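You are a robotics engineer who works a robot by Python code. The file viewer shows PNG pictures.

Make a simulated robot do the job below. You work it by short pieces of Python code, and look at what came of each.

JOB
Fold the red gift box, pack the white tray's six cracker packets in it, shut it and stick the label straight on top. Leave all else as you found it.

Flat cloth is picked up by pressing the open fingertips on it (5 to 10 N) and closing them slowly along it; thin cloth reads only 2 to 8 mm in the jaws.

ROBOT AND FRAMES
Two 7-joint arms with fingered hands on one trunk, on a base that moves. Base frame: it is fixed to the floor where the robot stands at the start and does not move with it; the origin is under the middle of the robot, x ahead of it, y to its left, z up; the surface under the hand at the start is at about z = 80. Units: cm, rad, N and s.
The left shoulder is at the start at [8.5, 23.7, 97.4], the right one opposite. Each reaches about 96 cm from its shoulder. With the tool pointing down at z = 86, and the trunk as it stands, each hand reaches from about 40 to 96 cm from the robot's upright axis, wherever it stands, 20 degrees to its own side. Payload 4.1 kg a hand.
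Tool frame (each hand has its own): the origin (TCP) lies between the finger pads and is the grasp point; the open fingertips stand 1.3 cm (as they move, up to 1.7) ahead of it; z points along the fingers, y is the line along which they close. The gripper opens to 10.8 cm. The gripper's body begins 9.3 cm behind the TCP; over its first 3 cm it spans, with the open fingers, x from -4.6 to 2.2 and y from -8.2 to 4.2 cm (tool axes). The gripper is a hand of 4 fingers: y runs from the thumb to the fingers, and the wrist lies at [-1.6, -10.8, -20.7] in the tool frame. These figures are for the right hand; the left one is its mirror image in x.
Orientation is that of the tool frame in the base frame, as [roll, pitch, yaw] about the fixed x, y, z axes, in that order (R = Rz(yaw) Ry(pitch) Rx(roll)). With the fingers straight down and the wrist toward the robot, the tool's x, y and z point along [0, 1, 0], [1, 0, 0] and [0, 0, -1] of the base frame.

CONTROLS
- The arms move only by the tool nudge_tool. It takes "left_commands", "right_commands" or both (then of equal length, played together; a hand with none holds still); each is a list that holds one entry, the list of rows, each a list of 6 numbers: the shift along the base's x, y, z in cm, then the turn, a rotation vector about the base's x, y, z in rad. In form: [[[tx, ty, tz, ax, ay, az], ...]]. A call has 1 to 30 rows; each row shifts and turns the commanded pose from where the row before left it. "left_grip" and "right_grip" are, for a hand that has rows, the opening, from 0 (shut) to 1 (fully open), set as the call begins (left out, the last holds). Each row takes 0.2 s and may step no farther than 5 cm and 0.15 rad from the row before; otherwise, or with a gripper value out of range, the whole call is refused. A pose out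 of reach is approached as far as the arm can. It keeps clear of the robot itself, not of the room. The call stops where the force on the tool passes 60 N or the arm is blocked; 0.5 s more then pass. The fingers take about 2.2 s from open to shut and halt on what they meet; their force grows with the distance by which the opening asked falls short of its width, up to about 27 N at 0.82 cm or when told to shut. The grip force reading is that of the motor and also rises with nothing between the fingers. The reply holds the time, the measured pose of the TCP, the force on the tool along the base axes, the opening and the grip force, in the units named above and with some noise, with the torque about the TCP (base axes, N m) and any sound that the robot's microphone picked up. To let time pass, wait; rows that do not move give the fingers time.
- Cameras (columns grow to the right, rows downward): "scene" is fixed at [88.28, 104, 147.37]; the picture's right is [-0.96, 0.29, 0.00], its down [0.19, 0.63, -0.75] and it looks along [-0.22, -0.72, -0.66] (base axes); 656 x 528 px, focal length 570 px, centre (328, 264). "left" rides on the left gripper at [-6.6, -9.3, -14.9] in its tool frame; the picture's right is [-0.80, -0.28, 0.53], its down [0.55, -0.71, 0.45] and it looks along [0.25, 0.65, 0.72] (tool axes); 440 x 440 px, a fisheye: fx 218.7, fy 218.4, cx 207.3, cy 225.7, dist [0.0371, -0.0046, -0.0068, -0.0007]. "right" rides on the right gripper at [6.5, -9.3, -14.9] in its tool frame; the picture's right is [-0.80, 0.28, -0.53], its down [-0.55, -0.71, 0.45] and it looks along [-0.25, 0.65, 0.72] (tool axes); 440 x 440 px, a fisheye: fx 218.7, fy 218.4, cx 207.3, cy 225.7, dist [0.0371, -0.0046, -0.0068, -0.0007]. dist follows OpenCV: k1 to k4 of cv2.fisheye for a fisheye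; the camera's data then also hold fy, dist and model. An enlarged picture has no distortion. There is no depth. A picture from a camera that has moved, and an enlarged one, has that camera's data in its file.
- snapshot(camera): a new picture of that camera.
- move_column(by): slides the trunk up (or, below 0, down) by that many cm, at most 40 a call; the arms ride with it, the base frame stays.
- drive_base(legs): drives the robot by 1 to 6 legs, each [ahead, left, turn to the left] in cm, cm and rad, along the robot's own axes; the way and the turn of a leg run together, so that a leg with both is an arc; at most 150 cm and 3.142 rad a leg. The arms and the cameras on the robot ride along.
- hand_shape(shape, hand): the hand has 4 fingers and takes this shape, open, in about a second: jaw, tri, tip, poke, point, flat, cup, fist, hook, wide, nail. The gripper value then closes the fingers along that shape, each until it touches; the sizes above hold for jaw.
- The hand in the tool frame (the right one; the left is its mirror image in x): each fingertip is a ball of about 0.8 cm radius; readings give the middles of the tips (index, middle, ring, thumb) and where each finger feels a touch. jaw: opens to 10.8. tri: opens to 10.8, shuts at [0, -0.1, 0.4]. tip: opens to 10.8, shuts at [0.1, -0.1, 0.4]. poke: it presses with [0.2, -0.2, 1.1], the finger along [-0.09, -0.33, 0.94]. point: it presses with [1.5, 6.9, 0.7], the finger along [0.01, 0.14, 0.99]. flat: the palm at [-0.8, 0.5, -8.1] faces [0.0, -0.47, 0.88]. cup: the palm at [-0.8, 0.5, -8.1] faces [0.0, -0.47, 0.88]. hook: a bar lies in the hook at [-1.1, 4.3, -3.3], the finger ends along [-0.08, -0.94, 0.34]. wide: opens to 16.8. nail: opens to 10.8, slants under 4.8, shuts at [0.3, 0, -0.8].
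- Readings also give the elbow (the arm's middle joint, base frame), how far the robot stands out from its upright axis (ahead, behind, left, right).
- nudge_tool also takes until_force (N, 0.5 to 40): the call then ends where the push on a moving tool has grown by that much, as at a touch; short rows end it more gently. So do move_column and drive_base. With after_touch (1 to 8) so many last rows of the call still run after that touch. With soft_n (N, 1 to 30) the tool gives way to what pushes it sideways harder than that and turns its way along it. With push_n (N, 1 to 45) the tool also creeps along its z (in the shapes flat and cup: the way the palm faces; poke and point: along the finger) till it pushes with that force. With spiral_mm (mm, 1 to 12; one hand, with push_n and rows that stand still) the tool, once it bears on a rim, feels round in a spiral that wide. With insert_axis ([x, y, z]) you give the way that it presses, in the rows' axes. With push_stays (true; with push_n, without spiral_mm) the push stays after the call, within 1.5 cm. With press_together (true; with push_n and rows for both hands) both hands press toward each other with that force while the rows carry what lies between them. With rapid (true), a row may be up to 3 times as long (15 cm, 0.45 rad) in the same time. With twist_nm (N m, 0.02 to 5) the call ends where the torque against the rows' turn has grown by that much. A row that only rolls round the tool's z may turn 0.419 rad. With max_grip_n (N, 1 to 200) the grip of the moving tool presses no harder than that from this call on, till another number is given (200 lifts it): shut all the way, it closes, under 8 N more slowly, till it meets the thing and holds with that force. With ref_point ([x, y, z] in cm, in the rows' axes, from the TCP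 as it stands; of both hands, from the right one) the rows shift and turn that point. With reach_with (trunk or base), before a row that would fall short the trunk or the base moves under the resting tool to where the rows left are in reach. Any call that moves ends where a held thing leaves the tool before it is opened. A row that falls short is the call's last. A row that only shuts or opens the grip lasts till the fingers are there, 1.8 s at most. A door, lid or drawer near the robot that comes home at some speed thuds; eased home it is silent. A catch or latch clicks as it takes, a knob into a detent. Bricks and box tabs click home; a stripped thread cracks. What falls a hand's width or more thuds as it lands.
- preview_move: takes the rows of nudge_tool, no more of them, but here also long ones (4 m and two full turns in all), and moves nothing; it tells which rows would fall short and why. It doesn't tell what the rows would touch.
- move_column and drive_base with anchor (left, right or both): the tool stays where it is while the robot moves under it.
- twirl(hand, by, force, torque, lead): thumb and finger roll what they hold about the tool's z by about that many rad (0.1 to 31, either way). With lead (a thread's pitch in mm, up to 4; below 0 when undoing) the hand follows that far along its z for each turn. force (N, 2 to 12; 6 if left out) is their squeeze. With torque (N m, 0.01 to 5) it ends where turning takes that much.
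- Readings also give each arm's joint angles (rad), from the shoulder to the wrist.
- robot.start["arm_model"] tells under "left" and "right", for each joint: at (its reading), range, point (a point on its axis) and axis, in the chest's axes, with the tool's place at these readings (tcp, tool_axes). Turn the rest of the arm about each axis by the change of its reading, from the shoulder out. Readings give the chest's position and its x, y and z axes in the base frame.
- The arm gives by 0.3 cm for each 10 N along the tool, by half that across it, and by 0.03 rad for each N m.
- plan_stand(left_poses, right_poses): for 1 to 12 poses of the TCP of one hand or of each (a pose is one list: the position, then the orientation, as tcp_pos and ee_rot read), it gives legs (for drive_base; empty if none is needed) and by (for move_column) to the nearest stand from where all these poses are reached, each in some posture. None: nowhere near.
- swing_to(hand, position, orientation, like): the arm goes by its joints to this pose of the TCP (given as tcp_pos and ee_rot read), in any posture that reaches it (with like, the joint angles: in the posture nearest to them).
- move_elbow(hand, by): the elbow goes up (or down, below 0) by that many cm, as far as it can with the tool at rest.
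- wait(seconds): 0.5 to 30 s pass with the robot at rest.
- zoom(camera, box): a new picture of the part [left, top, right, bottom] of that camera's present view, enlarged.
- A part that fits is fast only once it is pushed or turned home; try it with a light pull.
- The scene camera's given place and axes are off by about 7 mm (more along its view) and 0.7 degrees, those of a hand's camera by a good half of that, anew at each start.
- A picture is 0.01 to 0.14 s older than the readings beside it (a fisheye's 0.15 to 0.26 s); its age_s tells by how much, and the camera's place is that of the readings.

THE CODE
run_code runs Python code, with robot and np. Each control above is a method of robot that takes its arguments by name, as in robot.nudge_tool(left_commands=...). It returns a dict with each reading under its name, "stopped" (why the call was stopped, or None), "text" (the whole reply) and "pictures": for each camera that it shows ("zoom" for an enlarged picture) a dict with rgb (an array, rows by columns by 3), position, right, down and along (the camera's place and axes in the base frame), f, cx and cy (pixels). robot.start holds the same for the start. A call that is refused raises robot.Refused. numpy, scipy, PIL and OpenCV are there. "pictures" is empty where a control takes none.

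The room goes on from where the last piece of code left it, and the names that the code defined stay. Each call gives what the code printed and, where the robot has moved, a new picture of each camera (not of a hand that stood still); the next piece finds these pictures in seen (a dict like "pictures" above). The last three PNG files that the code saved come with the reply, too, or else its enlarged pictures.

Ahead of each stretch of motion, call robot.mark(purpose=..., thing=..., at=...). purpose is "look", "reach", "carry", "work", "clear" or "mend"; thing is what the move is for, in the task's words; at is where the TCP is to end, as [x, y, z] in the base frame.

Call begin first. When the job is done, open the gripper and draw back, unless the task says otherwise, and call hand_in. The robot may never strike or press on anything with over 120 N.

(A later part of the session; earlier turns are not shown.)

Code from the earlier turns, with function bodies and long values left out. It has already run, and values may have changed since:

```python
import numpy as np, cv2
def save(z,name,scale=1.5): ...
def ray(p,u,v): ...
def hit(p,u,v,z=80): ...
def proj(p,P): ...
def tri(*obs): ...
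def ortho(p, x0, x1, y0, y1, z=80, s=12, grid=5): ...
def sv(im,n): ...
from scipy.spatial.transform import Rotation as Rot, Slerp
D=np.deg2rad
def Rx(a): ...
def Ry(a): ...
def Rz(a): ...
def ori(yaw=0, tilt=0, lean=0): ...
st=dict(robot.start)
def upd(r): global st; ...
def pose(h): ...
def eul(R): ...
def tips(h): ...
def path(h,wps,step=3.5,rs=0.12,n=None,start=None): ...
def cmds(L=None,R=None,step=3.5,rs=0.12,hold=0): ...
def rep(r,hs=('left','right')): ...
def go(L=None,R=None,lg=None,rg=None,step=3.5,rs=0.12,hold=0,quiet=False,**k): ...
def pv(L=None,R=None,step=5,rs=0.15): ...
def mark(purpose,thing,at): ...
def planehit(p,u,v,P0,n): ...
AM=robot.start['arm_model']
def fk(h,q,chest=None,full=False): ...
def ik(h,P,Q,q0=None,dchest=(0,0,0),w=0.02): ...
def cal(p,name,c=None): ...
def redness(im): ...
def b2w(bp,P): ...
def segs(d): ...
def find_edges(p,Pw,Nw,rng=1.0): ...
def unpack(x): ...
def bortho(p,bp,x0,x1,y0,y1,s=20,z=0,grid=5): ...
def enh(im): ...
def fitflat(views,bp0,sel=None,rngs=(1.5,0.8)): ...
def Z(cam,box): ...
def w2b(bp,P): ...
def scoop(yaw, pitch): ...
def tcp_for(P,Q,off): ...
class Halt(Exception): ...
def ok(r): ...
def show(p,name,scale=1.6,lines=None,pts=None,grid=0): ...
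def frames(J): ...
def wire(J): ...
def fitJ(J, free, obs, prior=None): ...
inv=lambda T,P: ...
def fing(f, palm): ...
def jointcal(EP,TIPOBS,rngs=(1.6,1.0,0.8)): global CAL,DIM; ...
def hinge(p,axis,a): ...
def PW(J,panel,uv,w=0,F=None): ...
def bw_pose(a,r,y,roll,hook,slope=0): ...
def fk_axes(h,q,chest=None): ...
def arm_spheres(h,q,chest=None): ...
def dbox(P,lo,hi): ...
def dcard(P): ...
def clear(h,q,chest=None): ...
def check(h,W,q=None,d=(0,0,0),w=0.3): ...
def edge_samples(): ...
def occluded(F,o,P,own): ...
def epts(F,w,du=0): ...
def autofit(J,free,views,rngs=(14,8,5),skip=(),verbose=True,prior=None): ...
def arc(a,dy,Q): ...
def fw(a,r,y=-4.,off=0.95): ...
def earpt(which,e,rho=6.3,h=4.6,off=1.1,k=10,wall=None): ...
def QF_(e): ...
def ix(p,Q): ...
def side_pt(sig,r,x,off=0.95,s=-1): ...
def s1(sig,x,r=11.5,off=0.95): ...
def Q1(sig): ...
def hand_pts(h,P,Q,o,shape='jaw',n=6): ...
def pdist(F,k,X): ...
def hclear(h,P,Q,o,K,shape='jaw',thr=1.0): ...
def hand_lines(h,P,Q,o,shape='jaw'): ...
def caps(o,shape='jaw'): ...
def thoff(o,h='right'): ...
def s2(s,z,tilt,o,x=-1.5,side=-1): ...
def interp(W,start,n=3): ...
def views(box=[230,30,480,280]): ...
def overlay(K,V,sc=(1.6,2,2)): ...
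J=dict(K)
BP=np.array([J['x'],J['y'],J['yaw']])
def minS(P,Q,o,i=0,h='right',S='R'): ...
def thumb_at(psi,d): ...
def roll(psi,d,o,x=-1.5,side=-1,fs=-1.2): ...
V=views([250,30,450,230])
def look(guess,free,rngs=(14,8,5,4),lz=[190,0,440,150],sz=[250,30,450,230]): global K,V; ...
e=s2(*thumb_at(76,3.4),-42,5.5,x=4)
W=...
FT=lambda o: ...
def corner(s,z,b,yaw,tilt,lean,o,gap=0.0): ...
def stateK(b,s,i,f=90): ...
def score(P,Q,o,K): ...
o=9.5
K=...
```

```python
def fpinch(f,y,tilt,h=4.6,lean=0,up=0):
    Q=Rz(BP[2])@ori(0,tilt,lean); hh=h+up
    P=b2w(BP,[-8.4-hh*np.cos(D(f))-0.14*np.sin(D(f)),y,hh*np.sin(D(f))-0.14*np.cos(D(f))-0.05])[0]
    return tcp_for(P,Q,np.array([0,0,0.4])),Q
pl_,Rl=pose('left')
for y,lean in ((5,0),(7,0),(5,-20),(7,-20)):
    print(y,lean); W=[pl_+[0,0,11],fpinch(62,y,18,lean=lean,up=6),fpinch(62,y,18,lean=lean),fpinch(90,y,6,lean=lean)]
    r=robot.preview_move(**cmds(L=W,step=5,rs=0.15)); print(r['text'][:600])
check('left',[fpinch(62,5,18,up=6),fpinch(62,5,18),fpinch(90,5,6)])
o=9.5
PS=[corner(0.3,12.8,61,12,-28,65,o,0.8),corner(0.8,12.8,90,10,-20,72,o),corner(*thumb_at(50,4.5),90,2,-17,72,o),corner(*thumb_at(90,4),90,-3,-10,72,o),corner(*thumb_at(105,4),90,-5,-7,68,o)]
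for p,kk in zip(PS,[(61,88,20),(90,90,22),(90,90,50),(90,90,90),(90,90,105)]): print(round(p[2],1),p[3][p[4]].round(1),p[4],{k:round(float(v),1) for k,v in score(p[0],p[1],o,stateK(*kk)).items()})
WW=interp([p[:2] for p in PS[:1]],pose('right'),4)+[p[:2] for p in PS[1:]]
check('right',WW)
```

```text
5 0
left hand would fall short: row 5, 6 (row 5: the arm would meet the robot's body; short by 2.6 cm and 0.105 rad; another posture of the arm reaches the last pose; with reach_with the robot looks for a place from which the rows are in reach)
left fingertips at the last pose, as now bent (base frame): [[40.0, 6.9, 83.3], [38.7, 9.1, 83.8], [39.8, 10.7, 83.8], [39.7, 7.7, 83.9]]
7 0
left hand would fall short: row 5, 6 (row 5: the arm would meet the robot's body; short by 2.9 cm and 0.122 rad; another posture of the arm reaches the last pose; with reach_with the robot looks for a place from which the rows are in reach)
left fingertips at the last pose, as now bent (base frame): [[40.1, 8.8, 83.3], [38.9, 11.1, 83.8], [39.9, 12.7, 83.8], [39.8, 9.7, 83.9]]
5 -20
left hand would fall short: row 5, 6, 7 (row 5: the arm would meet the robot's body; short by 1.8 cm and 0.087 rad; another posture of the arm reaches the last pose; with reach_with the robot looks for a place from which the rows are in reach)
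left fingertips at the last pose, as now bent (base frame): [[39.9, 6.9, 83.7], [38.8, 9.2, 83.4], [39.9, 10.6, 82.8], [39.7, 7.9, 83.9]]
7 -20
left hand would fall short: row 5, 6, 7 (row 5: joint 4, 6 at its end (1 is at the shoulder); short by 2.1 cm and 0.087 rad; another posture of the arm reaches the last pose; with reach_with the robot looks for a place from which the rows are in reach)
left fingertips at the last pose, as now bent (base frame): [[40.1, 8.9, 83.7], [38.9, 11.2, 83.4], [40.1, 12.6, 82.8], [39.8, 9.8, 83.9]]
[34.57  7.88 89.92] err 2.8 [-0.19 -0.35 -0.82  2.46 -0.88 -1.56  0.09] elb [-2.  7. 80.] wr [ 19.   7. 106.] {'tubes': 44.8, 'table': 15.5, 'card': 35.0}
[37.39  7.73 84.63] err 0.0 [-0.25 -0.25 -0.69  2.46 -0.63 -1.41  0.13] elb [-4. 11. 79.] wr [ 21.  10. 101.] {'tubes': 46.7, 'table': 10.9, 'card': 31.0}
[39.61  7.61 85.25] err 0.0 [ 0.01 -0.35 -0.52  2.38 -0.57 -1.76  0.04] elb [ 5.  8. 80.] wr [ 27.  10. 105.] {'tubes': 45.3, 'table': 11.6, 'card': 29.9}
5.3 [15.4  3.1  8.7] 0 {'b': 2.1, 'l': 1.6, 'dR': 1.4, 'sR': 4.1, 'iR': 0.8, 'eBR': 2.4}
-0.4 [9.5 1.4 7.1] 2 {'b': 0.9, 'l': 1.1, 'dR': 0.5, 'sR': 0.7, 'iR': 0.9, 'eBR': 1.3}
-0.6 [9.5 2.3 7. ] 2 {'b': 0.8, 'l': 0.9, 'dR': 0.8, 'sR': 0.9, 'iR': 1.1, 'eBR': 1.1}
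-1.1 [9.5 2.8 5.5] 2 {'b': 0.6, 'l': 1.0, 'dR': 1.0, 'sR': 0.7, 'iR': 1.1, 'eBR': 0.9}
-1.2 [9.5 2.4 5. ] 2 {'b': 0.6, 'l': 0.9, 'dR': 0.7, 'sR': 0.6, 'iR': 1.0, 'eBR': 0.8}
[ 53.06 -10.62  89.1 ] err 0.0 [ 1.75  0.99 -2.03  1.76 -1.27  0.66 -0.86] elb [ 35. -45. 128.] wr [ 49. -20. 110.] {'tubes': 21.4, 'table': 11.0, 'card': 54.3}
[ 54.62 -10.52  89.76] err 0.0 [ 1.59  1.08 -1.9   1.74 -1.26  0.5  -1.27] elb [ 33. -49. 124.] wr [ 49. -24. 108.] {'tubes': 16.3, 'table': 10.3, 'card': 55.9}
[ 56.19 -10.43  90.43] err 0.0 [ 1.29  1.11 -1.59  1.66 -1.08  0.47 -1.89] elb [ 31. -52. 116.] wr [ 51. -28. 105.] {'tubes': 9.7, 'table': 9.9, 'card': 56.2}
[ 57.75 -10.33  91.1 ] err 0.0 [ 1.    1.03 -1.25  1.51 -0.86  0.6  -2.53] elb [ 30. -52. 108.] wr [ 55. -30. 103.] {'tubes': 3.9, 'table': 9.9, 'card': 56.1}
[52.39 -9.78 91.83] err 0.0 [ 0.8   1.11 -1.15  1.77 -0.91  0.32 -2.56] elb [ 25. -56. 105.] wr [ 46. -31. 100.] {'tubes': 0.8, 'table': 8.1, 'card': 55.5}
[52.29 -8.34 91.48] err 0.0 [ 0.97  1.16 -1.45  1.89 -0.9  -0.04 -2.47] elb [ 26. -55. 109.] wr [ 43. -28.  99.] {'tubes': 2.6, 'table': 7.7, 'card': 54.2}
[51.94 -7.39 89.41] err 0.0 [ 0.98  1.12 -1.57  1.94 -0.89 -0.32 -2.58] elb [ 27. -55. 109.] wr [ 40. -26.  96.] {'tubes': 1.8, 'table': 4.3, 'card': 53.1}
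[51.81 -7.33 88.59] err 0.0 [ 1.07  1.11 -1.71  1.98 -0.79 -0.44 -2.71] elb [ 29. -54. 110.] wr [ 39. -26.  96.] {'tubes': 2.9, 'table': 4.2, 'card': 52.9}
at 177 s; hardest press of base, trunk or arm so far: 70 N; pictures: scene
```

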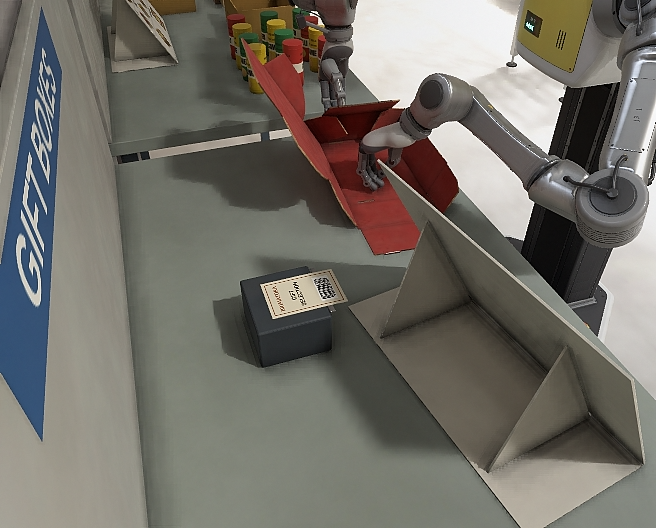

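```python
def scan(h,W,d,w=0.3):
    q=np.array(st[h+'_joint angles']); ch=(np.array(st['chest position'])+np.array(d),np.array(st['chest axes']).T); out=[]
    for f in (0.33,0.66,1): q,e,pts=ik(h,*pose(h),q0=q,dchest=np.array(d)*f,w=w)
    lo,hi=np.array(AM[h]['range']).T
    for P,Q in W:
        q,e,pts=ik(h,np.array(P,float),Q,q0=q,dchest=d,w=w); c=clear(h,q,ch); out.append([e,c['tubes'],c['table'],c['card'],np.minimum(q-lo,hi-q).min(),pts[5][0]-ch[0][0]])
    out=np.array(out); return 'err %.1f tubes %.1f table %.1f card %.1f jl %.2f wristahead %.0f'%(out[:,0].max(),*out[:,1:].min(0)),q.round(2),pts[3].round(0)
WL=interp([(pl_+[0,0,10],Rl),fpinch(62,5,18,up=6),fpinch(62,5,18),fpinch(90,5,6)],pose('left'),2)
for d in ((-8,0,0),(-12,0,0),(-12,5,0),(-16,0,0),(-16,5,0),(-12,0,6),(-16,5,6)):
    print(d,'R',*scan('right',WW,d)); print('        L',*scan('left',WL,d))
```

```text
(-8, 0, 0) R err 0.0 tubes 0.9 table 4.4 card 52.9 jl 0.33 wristahead 52 [ 1.05  1.02 -1.55  1.72 -0.85 -0.22 -2.61] [ 22. -52. 108.]
        L err 0.1 tubes 46.6 table 9.3 card 19.3 jl 0.05 wristahead 31 [ 0.32  0.08 -0.58  2.25 -0.2  -1.84  0.55] [ 9. 23. 79.]
(-12, 0, 0) R err 0.0 tubes 1.4 table 4.1 card 52.9 jl 0.24 wristahead 56 [ 1.    0.96 -1.42  1.57 -0.88 -0.09 -2.62] [ 19. -50. 106.]
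        L err 0.0 tubes 46.7 table 9.6 card 21.1 jl 0.07 wristahead 35 [ 0.64  0.57 -0.91  2.22  0.2  -1.72  1.17] [15. 38. 90.]
(-12, 5, 0) R err 0.0 tubes 2.5 table 3.6 card 52.9 jl 0.15 wristahead 56 [ 0.84  1.   -1.21  1.56 -0.84  0.05 -2.77] [ 15. -48. 103.]
        L err 0.0 tubes 46.7 table 8.5 card 19.5 jl 0.12 wristahead 35 [ 0.7   0.46 -0.98  2.16  0.17 -1.76  1.21] [17. 39. 90.]
(-16, 0, 0) R err 0.0 tubes 2.3 table 3.7 card 52.9 jl 0.13 wristahead 60 [ 0.96  0.87 -1.29  1.41 -0.85  0.04 -2.7 ] [ 16. -48. 103.]
        L err 0.0 tubes 46.7 table 10.9 card 22.9 jl 0.17 wristahead 39 [ 0.68  0.55 -0.87  2.11  0.24 -1.64  1.12] [12. 37. 91.]
(-16, 5, 0) R err 0.0 tubes 3.5 table 3.4 card 52.9 jl 0.06 wristahead 60 [ 0.85  0.92 -1.16  1.41 -0.78  0.14 -2.86] [ 13. -45. 102.]
        L err 0.0 tubes 46.7 table 10.2 card 21.6 jl 0.22 wristahead 39 [ 0.74  0.45 -0.94  2.04  0.21 -1.69  1.17] [14. 38. 91.]
(-12, 0, 6) R err 0.0 tubes 2.4 table 3.5 card 52.9 jl 0.13 wristahead 56 [ 0.79  0.84 -1.22  1.45 -0.91 -0.01 -2.8 ] [ 17. -49. 104.]
        L err 0.0 tubes 46.7 table 10.9 card 23.0 jl 0.18 wristahead 35 [ 0.51  0.52 -0.92  2.12  0.07 -1.59  1.11] [11. 37. 92.]
(-16, 5, 6) R err 0.5 tubes 4.4 table 3.7 card 52.9 jl 0.05 wristahead 60 [ 0.54  0.58 -0.48  1.22 -1.51  0.55 -2.69] [  8. -38.  95.]
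        L err 0.0 tubes 46.7 table 10.9 card 23.0 jl 0.34 wristahead 39 [ 0.62  0.41 -0.95  1.95  0.09 -1.56  1.12] [11. 38. 93.]
at 177 s; hardest press of base, trunk or arm so far: 70 N; pictures: none, as the robot has not moved
```

```python
o=9.5
for lean in (52,58,64):
    PS=[corner(0.3,12.8,61,12,-28,lean,o,0.8),corner(0.8,12.8,85,10,-20,lean,o),corner(*thumb_at(50,4.5),85,4,-16,lean,o),corner(*thumb_at(90,4),85,-3,-8,lean,o),corner(*thumb_at(105,4),85,-5,-4,lean,o)]
    print('lean',lean)
    for p,kk in zip(PS,[(61,88,20),(85,90,22),(85,90,50),(85,90,90),(85,90,105)]): print('  ',round(p[2],1),p[3][p[4]].round(1),p[4],{k:round(float(v),1) for k,v in score(p[0],p[1],o,stateK(*kk)).items()})
    WW=interp([p[:2] for p in PS[:1]],pose('right'),4)+[p[:2] for p in PS[1:]]
    for d in ((-14,0,0),(-14,4,0)): print(d,'R',*scan('right',WW,d))
```

```text
lean 52
   5.3 [15.3  3.4  8.6] 0 {'b': 2.3, 'l': 1.6, 'dR': 1.1, 'sR': 4.1, 'iR': 0.8, 'eBR': 2.6}
   0.0 [10.1  0.9  7.6] 2 {'b': 0.9, 'l': 0.9, 'dR': 0.1, 'sR': 0.9, 'iR': 0.9, 'eBR': 1.2}
   -0.3 [10.2  2.   7.6] 2 {'b': 0.9, 'l': 0.9, 'dR': -0.2, 'sR': 1.6, 'iR': 1.1, 'eBR': 1.4}
   -0.7 [10.   2.2  6.4] 2 {'b': 0.6, 'l': 0.5, 'dR': -1.4, 'sR': 1.3, 'iR': 1.1, 'eBR': 0.9}
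   -0.8 [10.  2.  6.] 2 {'b': 0.5, 'l': 0.3, 'dR': -1.6, 'sR': 1.1, 'iR': 1.1, 'eBR': 0.7}
(-14, 0, 0) R err 0.0 tubes 9.3 table 10.5 card 51.9 jl 0.18 wristahead 59 [ 1.55  0.9  -2.07  1.53 -0.91 -0.19 -2.31] [ 23. -44. 121.]
(-14, 4, 0) R err 0.0 tubes 9.4 table 10.5 card 51.9 jl 0.11 wristahead 59 [ 1.42  1.   -1.88  1.52 -1.01 -0.07 -2.36] [ 21. -44. 118.]
lean 58
   5.3 [15.3  3.3  8.6] 0 {'b': 2.2, 'l': 1.6, 'dR': 1.4, 'sR': 4.1, 'iR': 0.8, 'eBR': 2.5}
   0.1 [10.1  1.   7.4] 2 {'b': 0.9, 'l': 1.0, 'dR': 0.3, 'sR': 1.0, 'iR': 0.9, 'eBR': 1.3}
   -0.2 [10.1  2.2  7.5] 2 {'b': 0.9, 'l': 0.9, 'dR': 0.6, 'sR': 1.6, 'iR': 1.1, 'eBR': 1.3}
   -0.7 [10.   2.3  6.2] 2 {'b': 0.6, 'l': 0.7, 'dR': -1.0, 'sR': 1.3, 'iR': 1.1, 'eBR': 0.8}
   -0.8 [10.   2.1  5.8] 2 {'b': 0.5, 'l': 0.6, 'dR': -0.7, 'sR': 1.1, 'iR': 1.1, 'eBR': 0.7}
(-14, 0, 0) R err 0.0 tubes 6.8 table 9.6 card 52.4 jl 0.19 wristahead 59 [ 1.34  0.94 -1.8   1.51 -0.93 -0.14 -2.42] [ 21. -47. 115.]
(-14, 4, 0) R err 0.0 tubes 7.1 table 9.2 card 52.4 jl 0.12 wristahead 59 [ 1.18  1.02 -1.59  1.51 -0.97 -0.02 -2.52] [ 18. -46. 112.]
lean 64
   5.3 [15.4  3.1  8.7] 0 {'b': 2.1, 'l': 1.6, 'dR': 1.4, 'sR': 4.1, 'iR': 0.8, 'eBR': 2.4}
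   0.2 [10.1  1.2  7.3] 2 {'b': 0.9, 'l': 1.0, 'dR': 0.4, 'sR': 1.1, 'iR': 0.9, 'eBR': 1.3}
   -0.2 [10.1  2.4  7.3] 2 {'b': 0.9, 'l': 0.9, 'dR': 0.7, 'sR': 1.7, 'iR': 1.1, 'eBR': 1.2}
   -0.7 [10.   2.5  6.1] 2 {'b': 0.6, 'l': 0.7, 'dR': -0.2, 'sR': 1.2, 'iR': 1.1, 'eBR': 0.8}
   -0.9 [10.   2.3  5.7] 2 {'b': 0.5, 'l': 0.5, 'dR': -0.0, 'sR': 1.0, 'iR': 1.1, 'eBR': 0.7}
(-14, 0, 0) R err 0.0 tubes 4.4 table 6.6 card 52.7 jl 0.19 wristahead 58 [ 1.1   0.94 -1.5   1.49 -0.96 -0.08 -2.54] [ 19. -49. 108.]
(-14, 4, 0) R err 0.0 tubes 4.9 table 5.9 card 52.7 jl 0.13 wristahead 58 [ 0.96  0.98 -1.31  1.49 -0.92  0.04 -2.69] [ 16. -47. 105.]
at 177 s; hardest press of base, trunk or arm so far: 70 N; pictures: none, as the robot has not moved
```

```python
pl_,Rl=pose('left'); a=fpinch(62,5,18,up=6)
mark('reach','red gift box, front wall',a[0])
ok(go(L=[pl_+[0,0,3],(pl_+[0,-3.5,10.5],ori(-15,4))],lg=0.42,step=3))
r=upd(robot.drive_base(legs=[[-14,3,0]],anchor='right')); rep(r); print(st['robot x, y, heading'],st['chest position'],st['right_joint angles'])
look(dict(),['x','y','yaw','f','b','sR','iR','eFR','eBR','dR','l'],rngs=(10,6,4),lz=[100,60,400,360])
```

```text
t 178.3 stopped: None
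  left p [48.45, 6.7, 90.66] rot [3.097, -0.004, 1.309] F [-0.5, -0.4, 0.5] T [0.0, 0.0, 0.0] open 4.37 ff 0.1
  | right_touch: [-, -, -, [0.03, -4.02, 1.26]]
  | left joints allow a turn about the tool's z of: [4.538, -0.349]
  | hardest press of base, trunk or arm so far: 70 N
  | stops so far: 1
t 182.2 stopped: None
  left p [34.78, 9.64, 90.77] rot [3.099, -0.004, 1.308] F [0.0, 0.3, 0.3] T [0.0, 0.02, -0.01] open 4.37 ff 0.0
  right p [51.87, -10.6, 88.07] rot [-2.412, 0.002, -0.052] F [0.7, -2.1, -0.2] T [-0.02, 0.0, 0.01] open 5.43 ff 0.0
  | right_touch: [-, -, -, [-0.02, -3.78, 1.29]]
  | hardest press of base, trunk or arm so far: 70 N
  | stops so far: 1
[-19.07, 1.25, 0.001] [-18.36, 1.47, 115.03] [1.688, 0.777, -2.0, 1.187, -0.979, 1.049, -1.009]
x=48.58(0.1) y=2.76(0.1) yaw=-2.55(0.2) f=58.32(1.3) b=63.60(1.3) sR=115.04(1.0) iR=-15.70(1.5) eFR=118.36(20.0) eBR=119.71(20.0) dR=50.41(2.0) l=-5.55(1.7) n [28, 22, 11, 19] med 0.25
at 182 s; hardest press of base, trunk or arm so far: 70 N; pictures: scene, right, left, a.png, b.png, c.png
```

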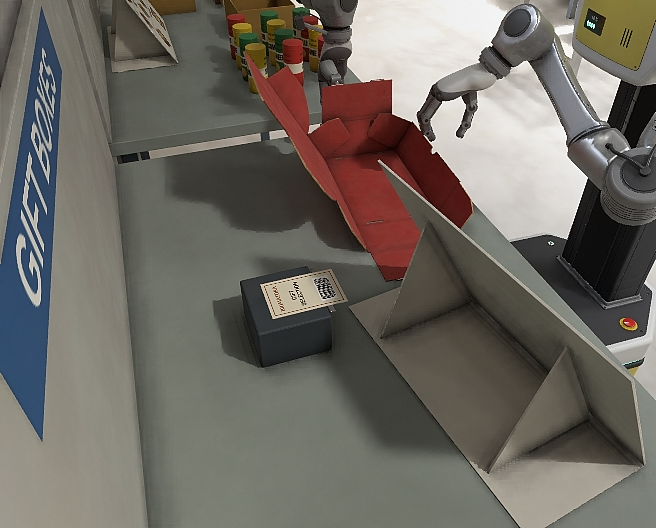

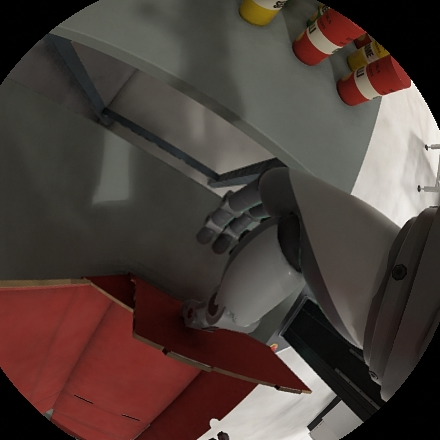

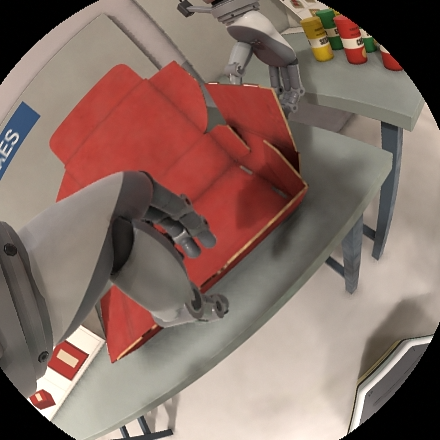

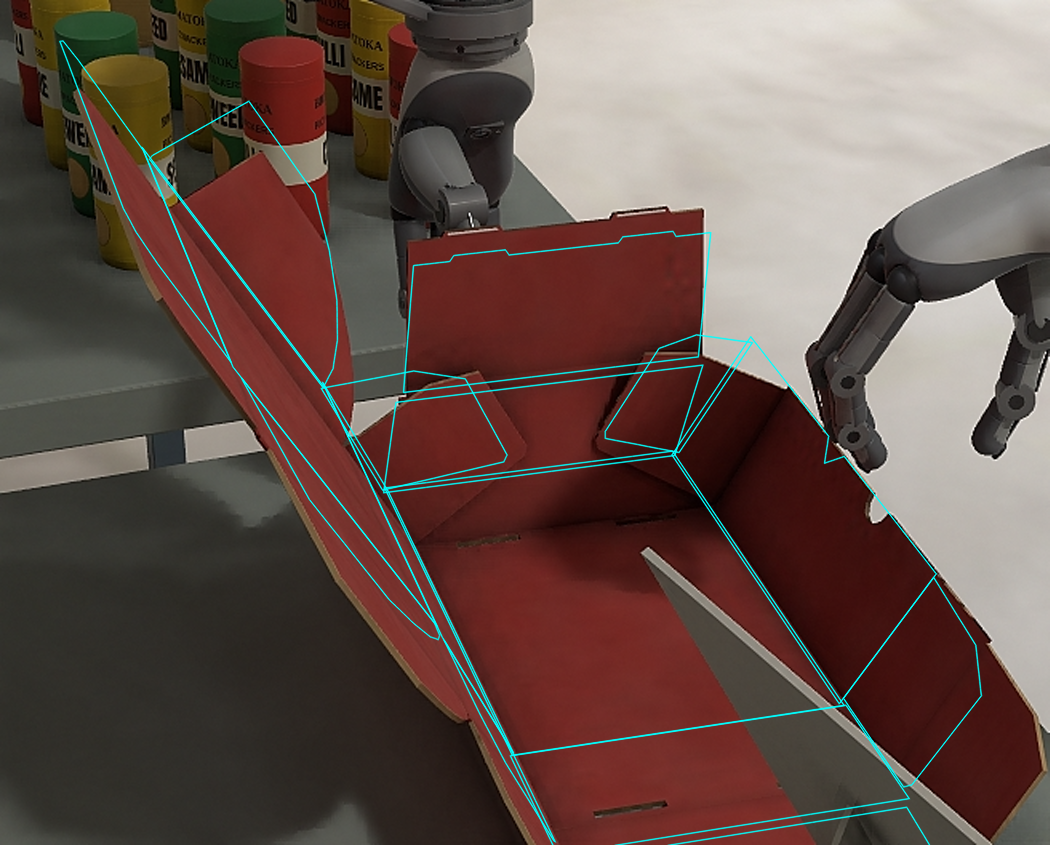

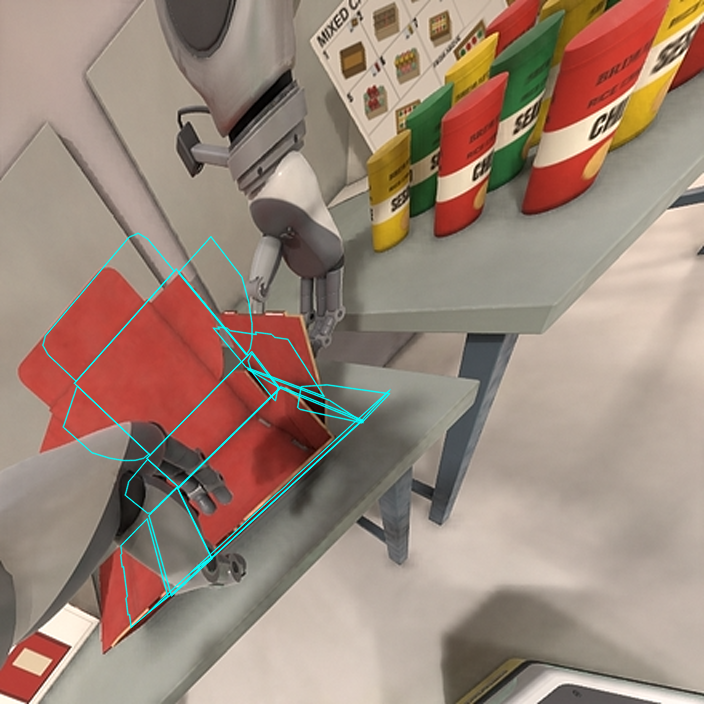

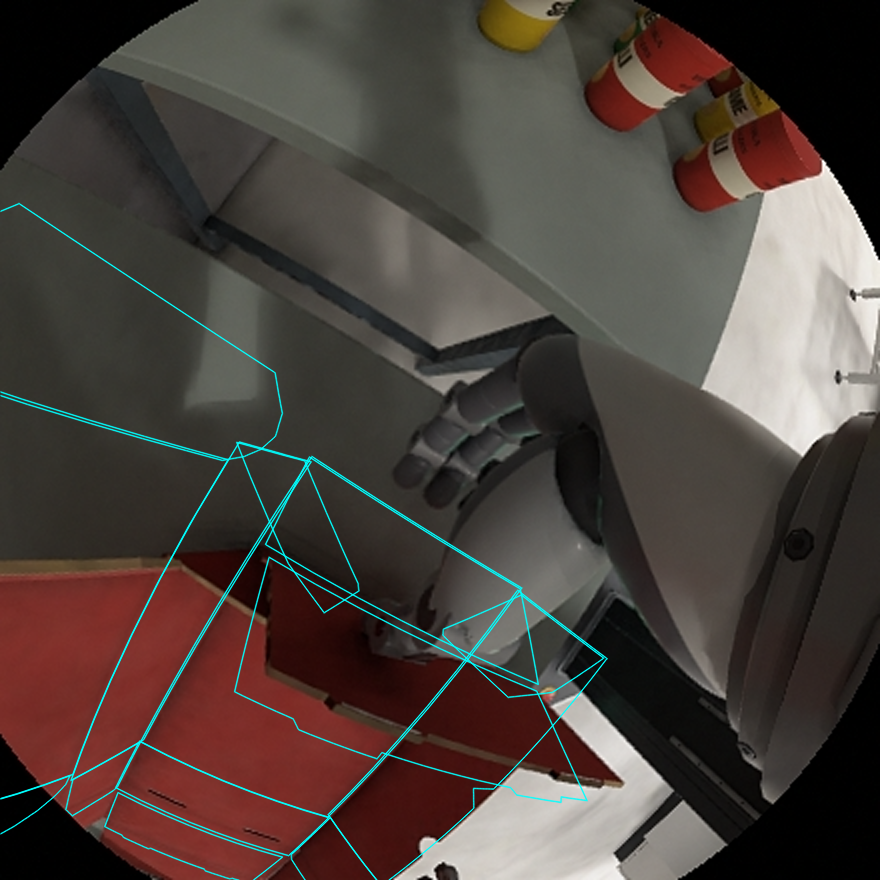

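```python
zs=V[0][1]
K=dict(J); K.update(y=9,sR=80,iR=10,eFR=85,eBR=85,yaw=-3,x=48)
obs=[(zs,'scene',1.6,'floor',(8.45,-13.25),(420,545)),(zs,'scene',1.6,'floor',(-8.45,-13.25),(715,505)),(zs,'scene',1.6,'iR',(7.88,-29.43),(408,242)),(zs,'scene',1.6,'iR',(-7.88,-29.43),(703,210)),(zs,'scene',1.6,'f',(-16.36,-12.95),(787,388)),(zs,'scene',1.6,'f',(-15.3,0),(872,512)),(zs,'scene',1.6,'floor',(4.45,12.55),(630,808)),(zs,'scene',1.6,'eBR',(14.5,-20.93),(478,372)),(zs,'scene',1.6,'eFR',(-14.5,-20.93),(645,355))]
K=fitJ(K,['x','y','yaw','sR','iR','f','eFR','eBR'],obs)
look(K,['x','y','yaw','f','b','sR','iR','eFR','eBR','dR','l'],rngs=(10,6,4),lz=[100,60,400,360],sz=[240,40,500,290])
```

```text
{'x': 48.6, 'y': 9.11, 'yaw': -2.77, 'sR': 66.76, 'iR': 19.16, 'f': 62.23, 'eFR': 78.27, 'eBR': 75.08}
res [2.2 0.5 0.4 0.3 2.4 5.7 2.1 1.7 0.2]
x=48.81(0.0) y=9.02(0.0) yaw=-2.36(0.1) f=58.99(0.5) b=61.71(0.6) sR=72.76(0.4) iR=13.26(0.9) eFR=86.02(3.6) eBR=78.30(1.8) dR=43.80(0.9) l=-3.12(0.8) n [90, 88, 34, 83] med 0.35
at 182 s; hardest press of base, trunk or arm so far: 70 N; pictures: a.png, b.png, c.png
```

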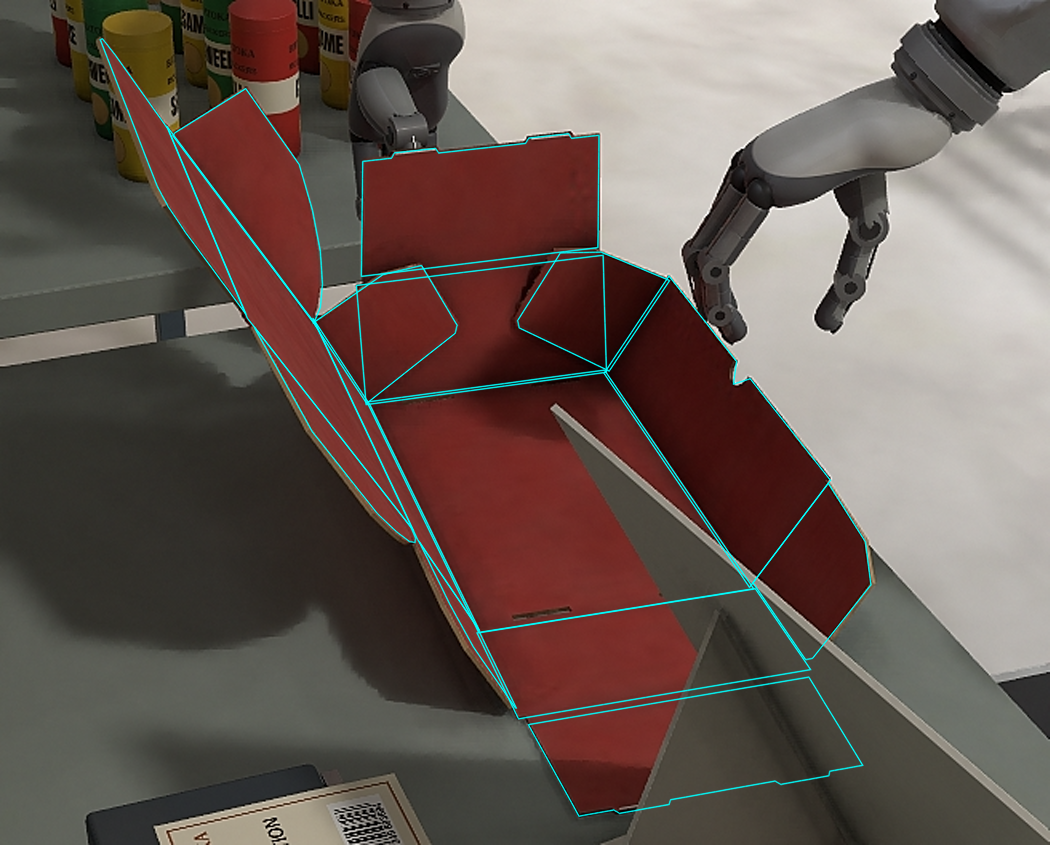

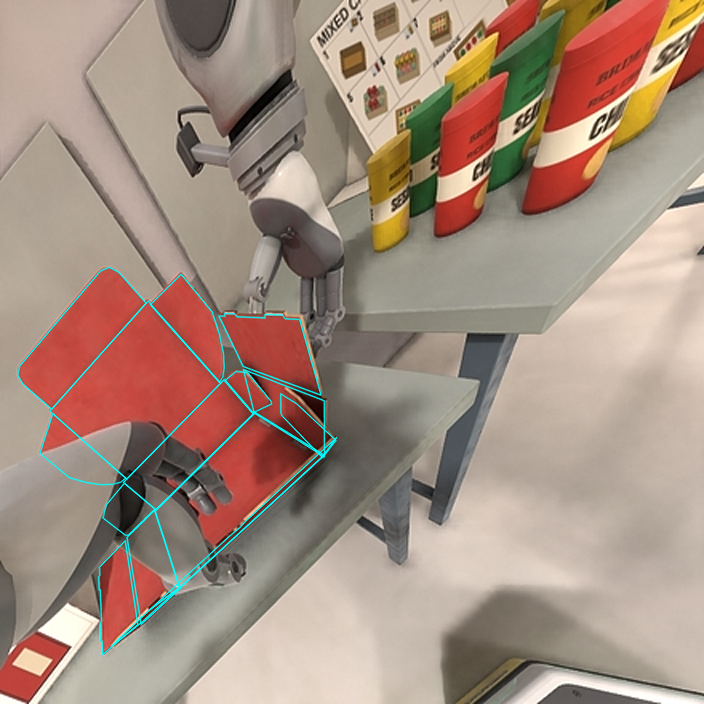

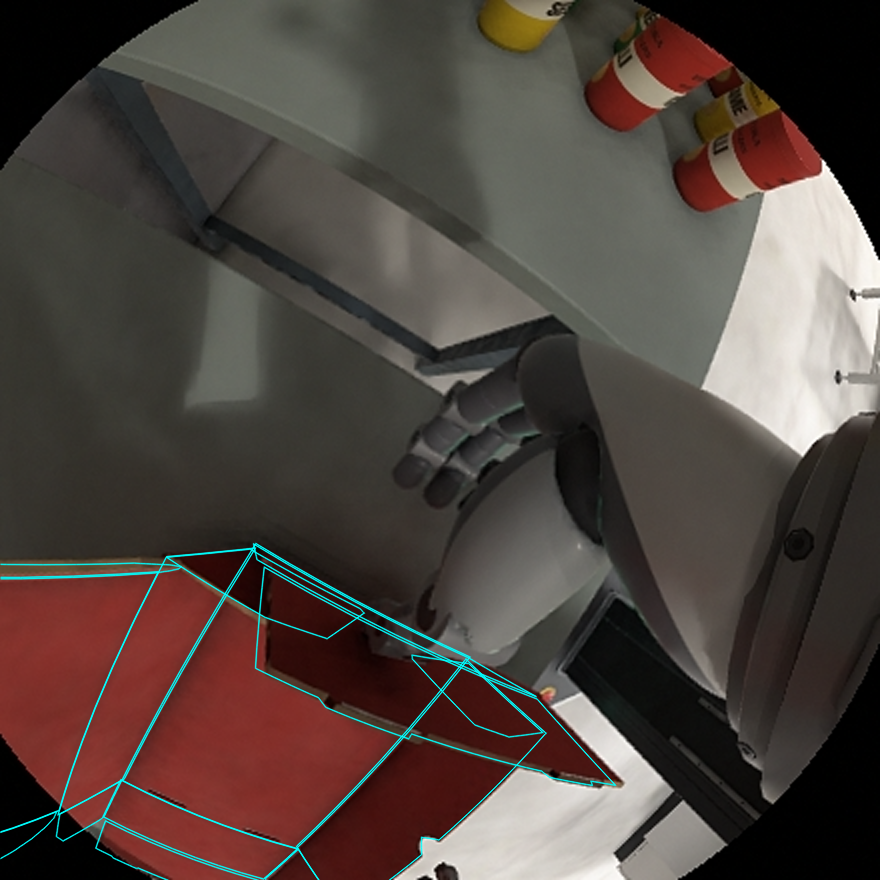

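```python
J.update(K); J.update(f=60,sR=72,eFR=80,eBR=79); BP=np.array([J['x'],J['y'],J['yaw']])
print(PW(J,'iL',[(7.88,29.43),(0,29.43),(-7.88,29.43)]))
YP=3.5
W=[fpinch(60,YP,18,up=5),fpinch(60,YP,19)]
for P,Q in interp(W,pose('left'),3): print(P.round(1),hclear('left',P,Q,4.4,J,thr=2))
print(hclear('left',*W[-1],0.28,J,thr=2)); K=dict(J); K['f']=89; print(hclear('left',*fpinch(89,YP,5),0.28,K,thr=2))
r=pv(L=W+[fpinch(89,YP,5)])
```

```text
[[57.84 37.93 80.25]
 [50.01 38.25 80.25]
 [42.18 38.57 80.25]]
[35.  10.8 90.1] {}
[35.3 11.9 89.5] {}
[35.5 13.1 88.9] {}
[36.3 13.  87.4] {'f': ('ix3', 1.9)}
[37.2 13.  86. ] {'f': ('ix3', 1.9)}
[38.  13.  84.5] {'f': ('ix3', 1.9)}
{'f': ('ix3', -0.1)}
{'f': ('ri3', -0.2)}
every row is in reach
left fingertips at the last pose, as now bent (base frame): [[43.1, 12.0, 85.0], [43.2, 13.9, 85.1], [43.3, 15.6, 85.5], [37.1, 13.5, 84.7]]
at 182 s; hardest press of base, trunk or arm so far: 70 N; pictures: scene
```

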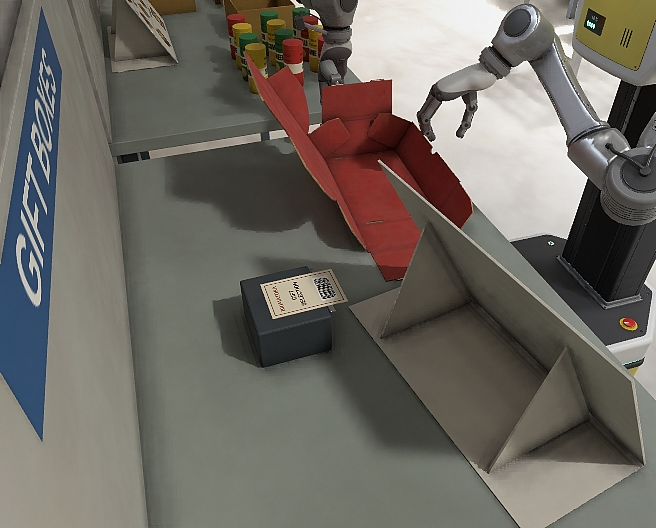

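```python
mark('reach','red gift box, front wall',W[-1][0])
ok(go(L=W,step=2.0))
r=upd(robot.nudge_tool(left_commands=[[[0.]*6]],left_grip=0.0)); rep(r); print(st['left_fingertips'])
look(dict(f=66),['x','y','yaw','f','b','sR','iR','eFR','eBR','dR','l'],rngs=(10,6,4),lz=[100,60,400,360],sz=[240,40,500,290])
```

```text
t 184.6 stopped: None
  left p [38.01, 13.1, 84.58] rot [2.809, 0.001, 1.531] F [-0.3, 0.2, 0.2] T [0.02, -0.01, 0.02] open 4.37 ff 0.0
  | right_touch: [-, -, -, [-0.03, -3.98, 1.3]]
  | left joints allow a turn about the tool's z of: [5.585, -1.047]
  | hardest press of base, trunk or arm so far: 70 N
  | stops so far: 1
t 186.9 stopped: None
  left p [38.02, 13.09, 84.54] rot [2.809, 0.0, 1.53] F [1.3, 0.8, 0.6] T [0.06, -0.07, -0.1] open 0.06 ff 27.3
  right p [51.87, -10.6, 88.07] rot [-2.412, 0.002, -0.052] F [0.3, -0.2, -0.6] T [-0.01, -0.03, -0.02] open 5.43 ff 0.1
  | left_mean force: [0.22, 0.11, 0.12]
  | left_touch: [[-0.61, 0.07, 0.41], [0.92, 0.13, 0.51], [2.68, -0.03, 0.25], [-0.14, -0.3, 0.21]]
  | right_mean force: [-0.01, -0.44, 0.1]
  | right_touch: [-, -, -, [-0.04, -3.98, 1.29]]
  | left joints allow a turn about the tool's z of: [5.585, -1.047]
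  | hardest press of base, trunk or arm so far: 70 N
  | stops so far: 1
[[-0.61, 0.51, 0.27], [0.83, 0.65, 0.45], [2.66, 0.38, 0.03], [-0.08, -0.86, 0.35]]
x=48.82(0.0) y=9.02(0.0) yaw=-2.18(0.1) f=57.04(0.4) b=61.74(0.6) sR=73.25(0.4) iR=13.39(1.0) eFR=83.56(3.3) eBR=77.00(1.4) dR=43.51(0.8) l=-3.24(0.8) n [89, 133, 36, 126] med 0.45
at 187 s; hardest press of base, trunk or arm so far: 70 N; pictures: scene, left, a.png, b.png, c.png
```

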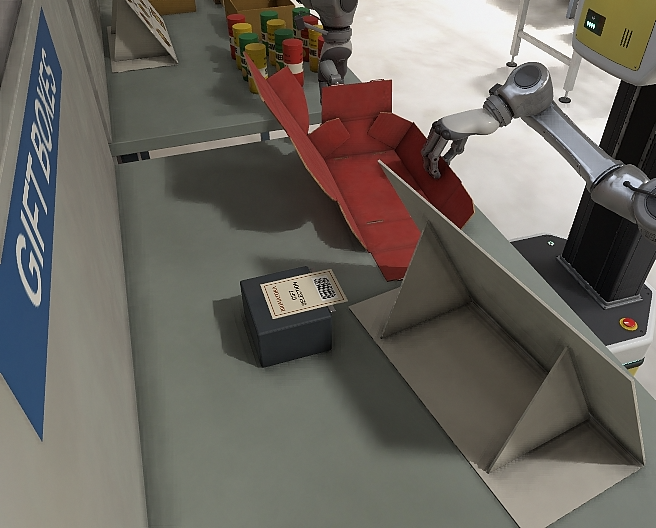

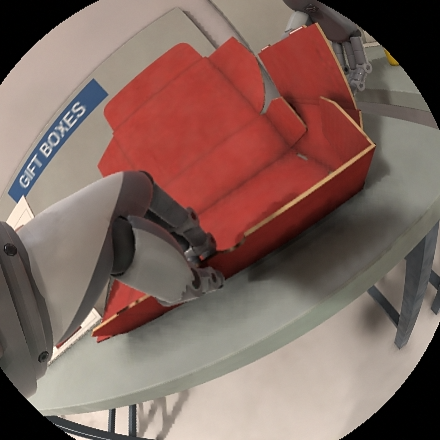

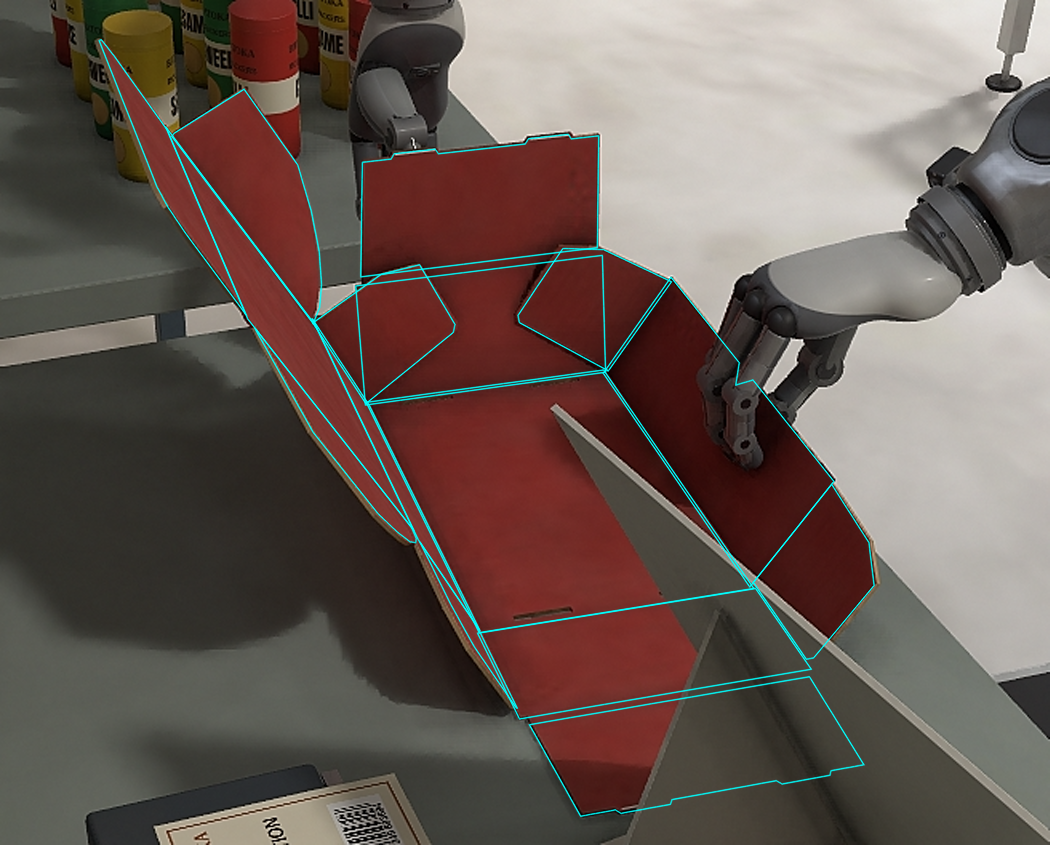

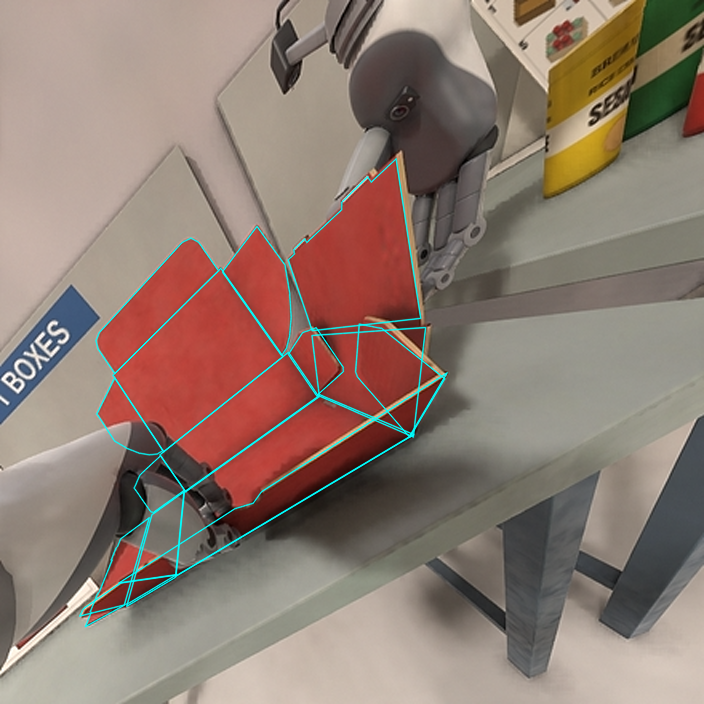

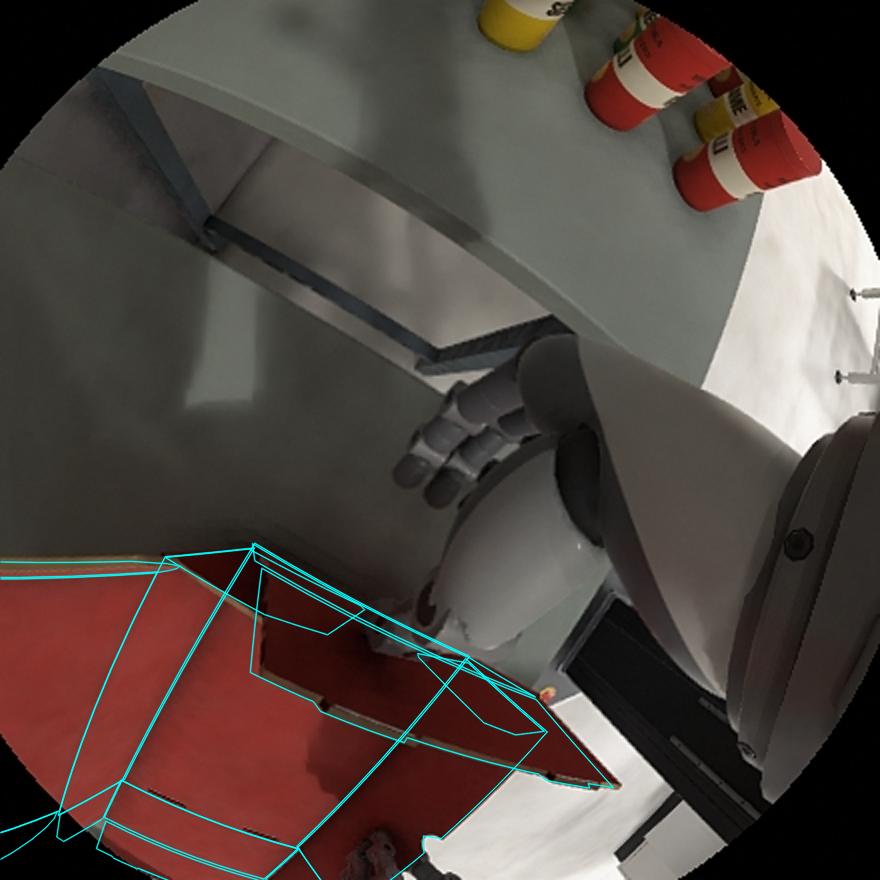

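```python
J.update(K); BP=np.array([J['x'],J['y'],J['yaw']])
p,R=pose('left'); off=np.array([0,-0.15,0.35]); A=p+R@off; C=b2w(BP,[-8.4,YP,-0.1])[0]; ay=Rz(BP[2])@[0,1,0]
print(w2b(BP,A))
W=[]
for t in np.linspace(0,1,6)[1:]:
    Q=Rot.from_rotvec(ay*D(17*t)).as_matrix()@R; W.append((tcp_for(C+Rot.from_rotvec(ay*D(31.5*t)).as_matrix()@(A-C),Q,off),Q))
print(w2b(BP,W[-1][0]+W[-1][1]@off))
mark('work','red gift box, hold the front wall upright',W[-1][0])
rows=[[0.]*6]*4+path('left',W,n=8)+[[0.]*6]*3
r=upd(robot.nudge_tool(left_commands=[rows],push_n=14,push_stays=True)); rep(r)
look(dict(f=88),['x','y','yaw','f','b','sR','iR','eFR','eBR','dR','l'],rngs=(10,6,4),lz=[100,60,400,360],sz=[240,40,500,290])
```

```text
[[-10.98   3.66   3.86]]
[[-8.53  3.66  4.62]]
t 190.4 stopped: None
  left p [40.75, 13.05, 85.08] rot [3.099, 0.0, 1.527] F [-3.5, 2.0, 11.8] T [0.03, 0.03, -0.01] open 0.04 ff 27.2
  right p [51.75, -10.63, 88.29] rot [-2.412, 0.001, -0.053] F [-0.4, 0.3, -1.0] T [0.01, 0.0, 0.0] open 5.37 ff 0.1
  | left_mean force: [-3.66, 1.31, 13.79]
  | left_still pressing with: 14
  | left_touch: [[-0.91, 0.03, 0.31], [0.93, -0.1, 0.36], [2.71, -0.23, 0.01], [-0.11, -0.27, 0.21]]
  | right_mean force: [0.07, -0.48, -0.11]
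  | right_touch: [-, -, -, [-0.01, -3.92, 1.35]]
  | left joints allow a turn about the tool's z of: [4.363, -0.524]
  | hardest press of base, trunk or arm so far: 70 N
  | stops so far: 1
x=49.74(0.0) y=9.59(0.0) yaw=1.49(0.1) f=81.15(0.3) b=60.02(0.5) sR=69.63(0.4) iR=12.01(0.9) eFR=83.56(20.0) eBR=77.31(2.5) dR=45.36(0.7) l=-1.37(0.7) n [68, 134, 42, 130] med 0.37
at 190 s; hardest press of base, trunk or arm so far: 70 N; pictures: scene, left, a.png, b.png, c.png
```

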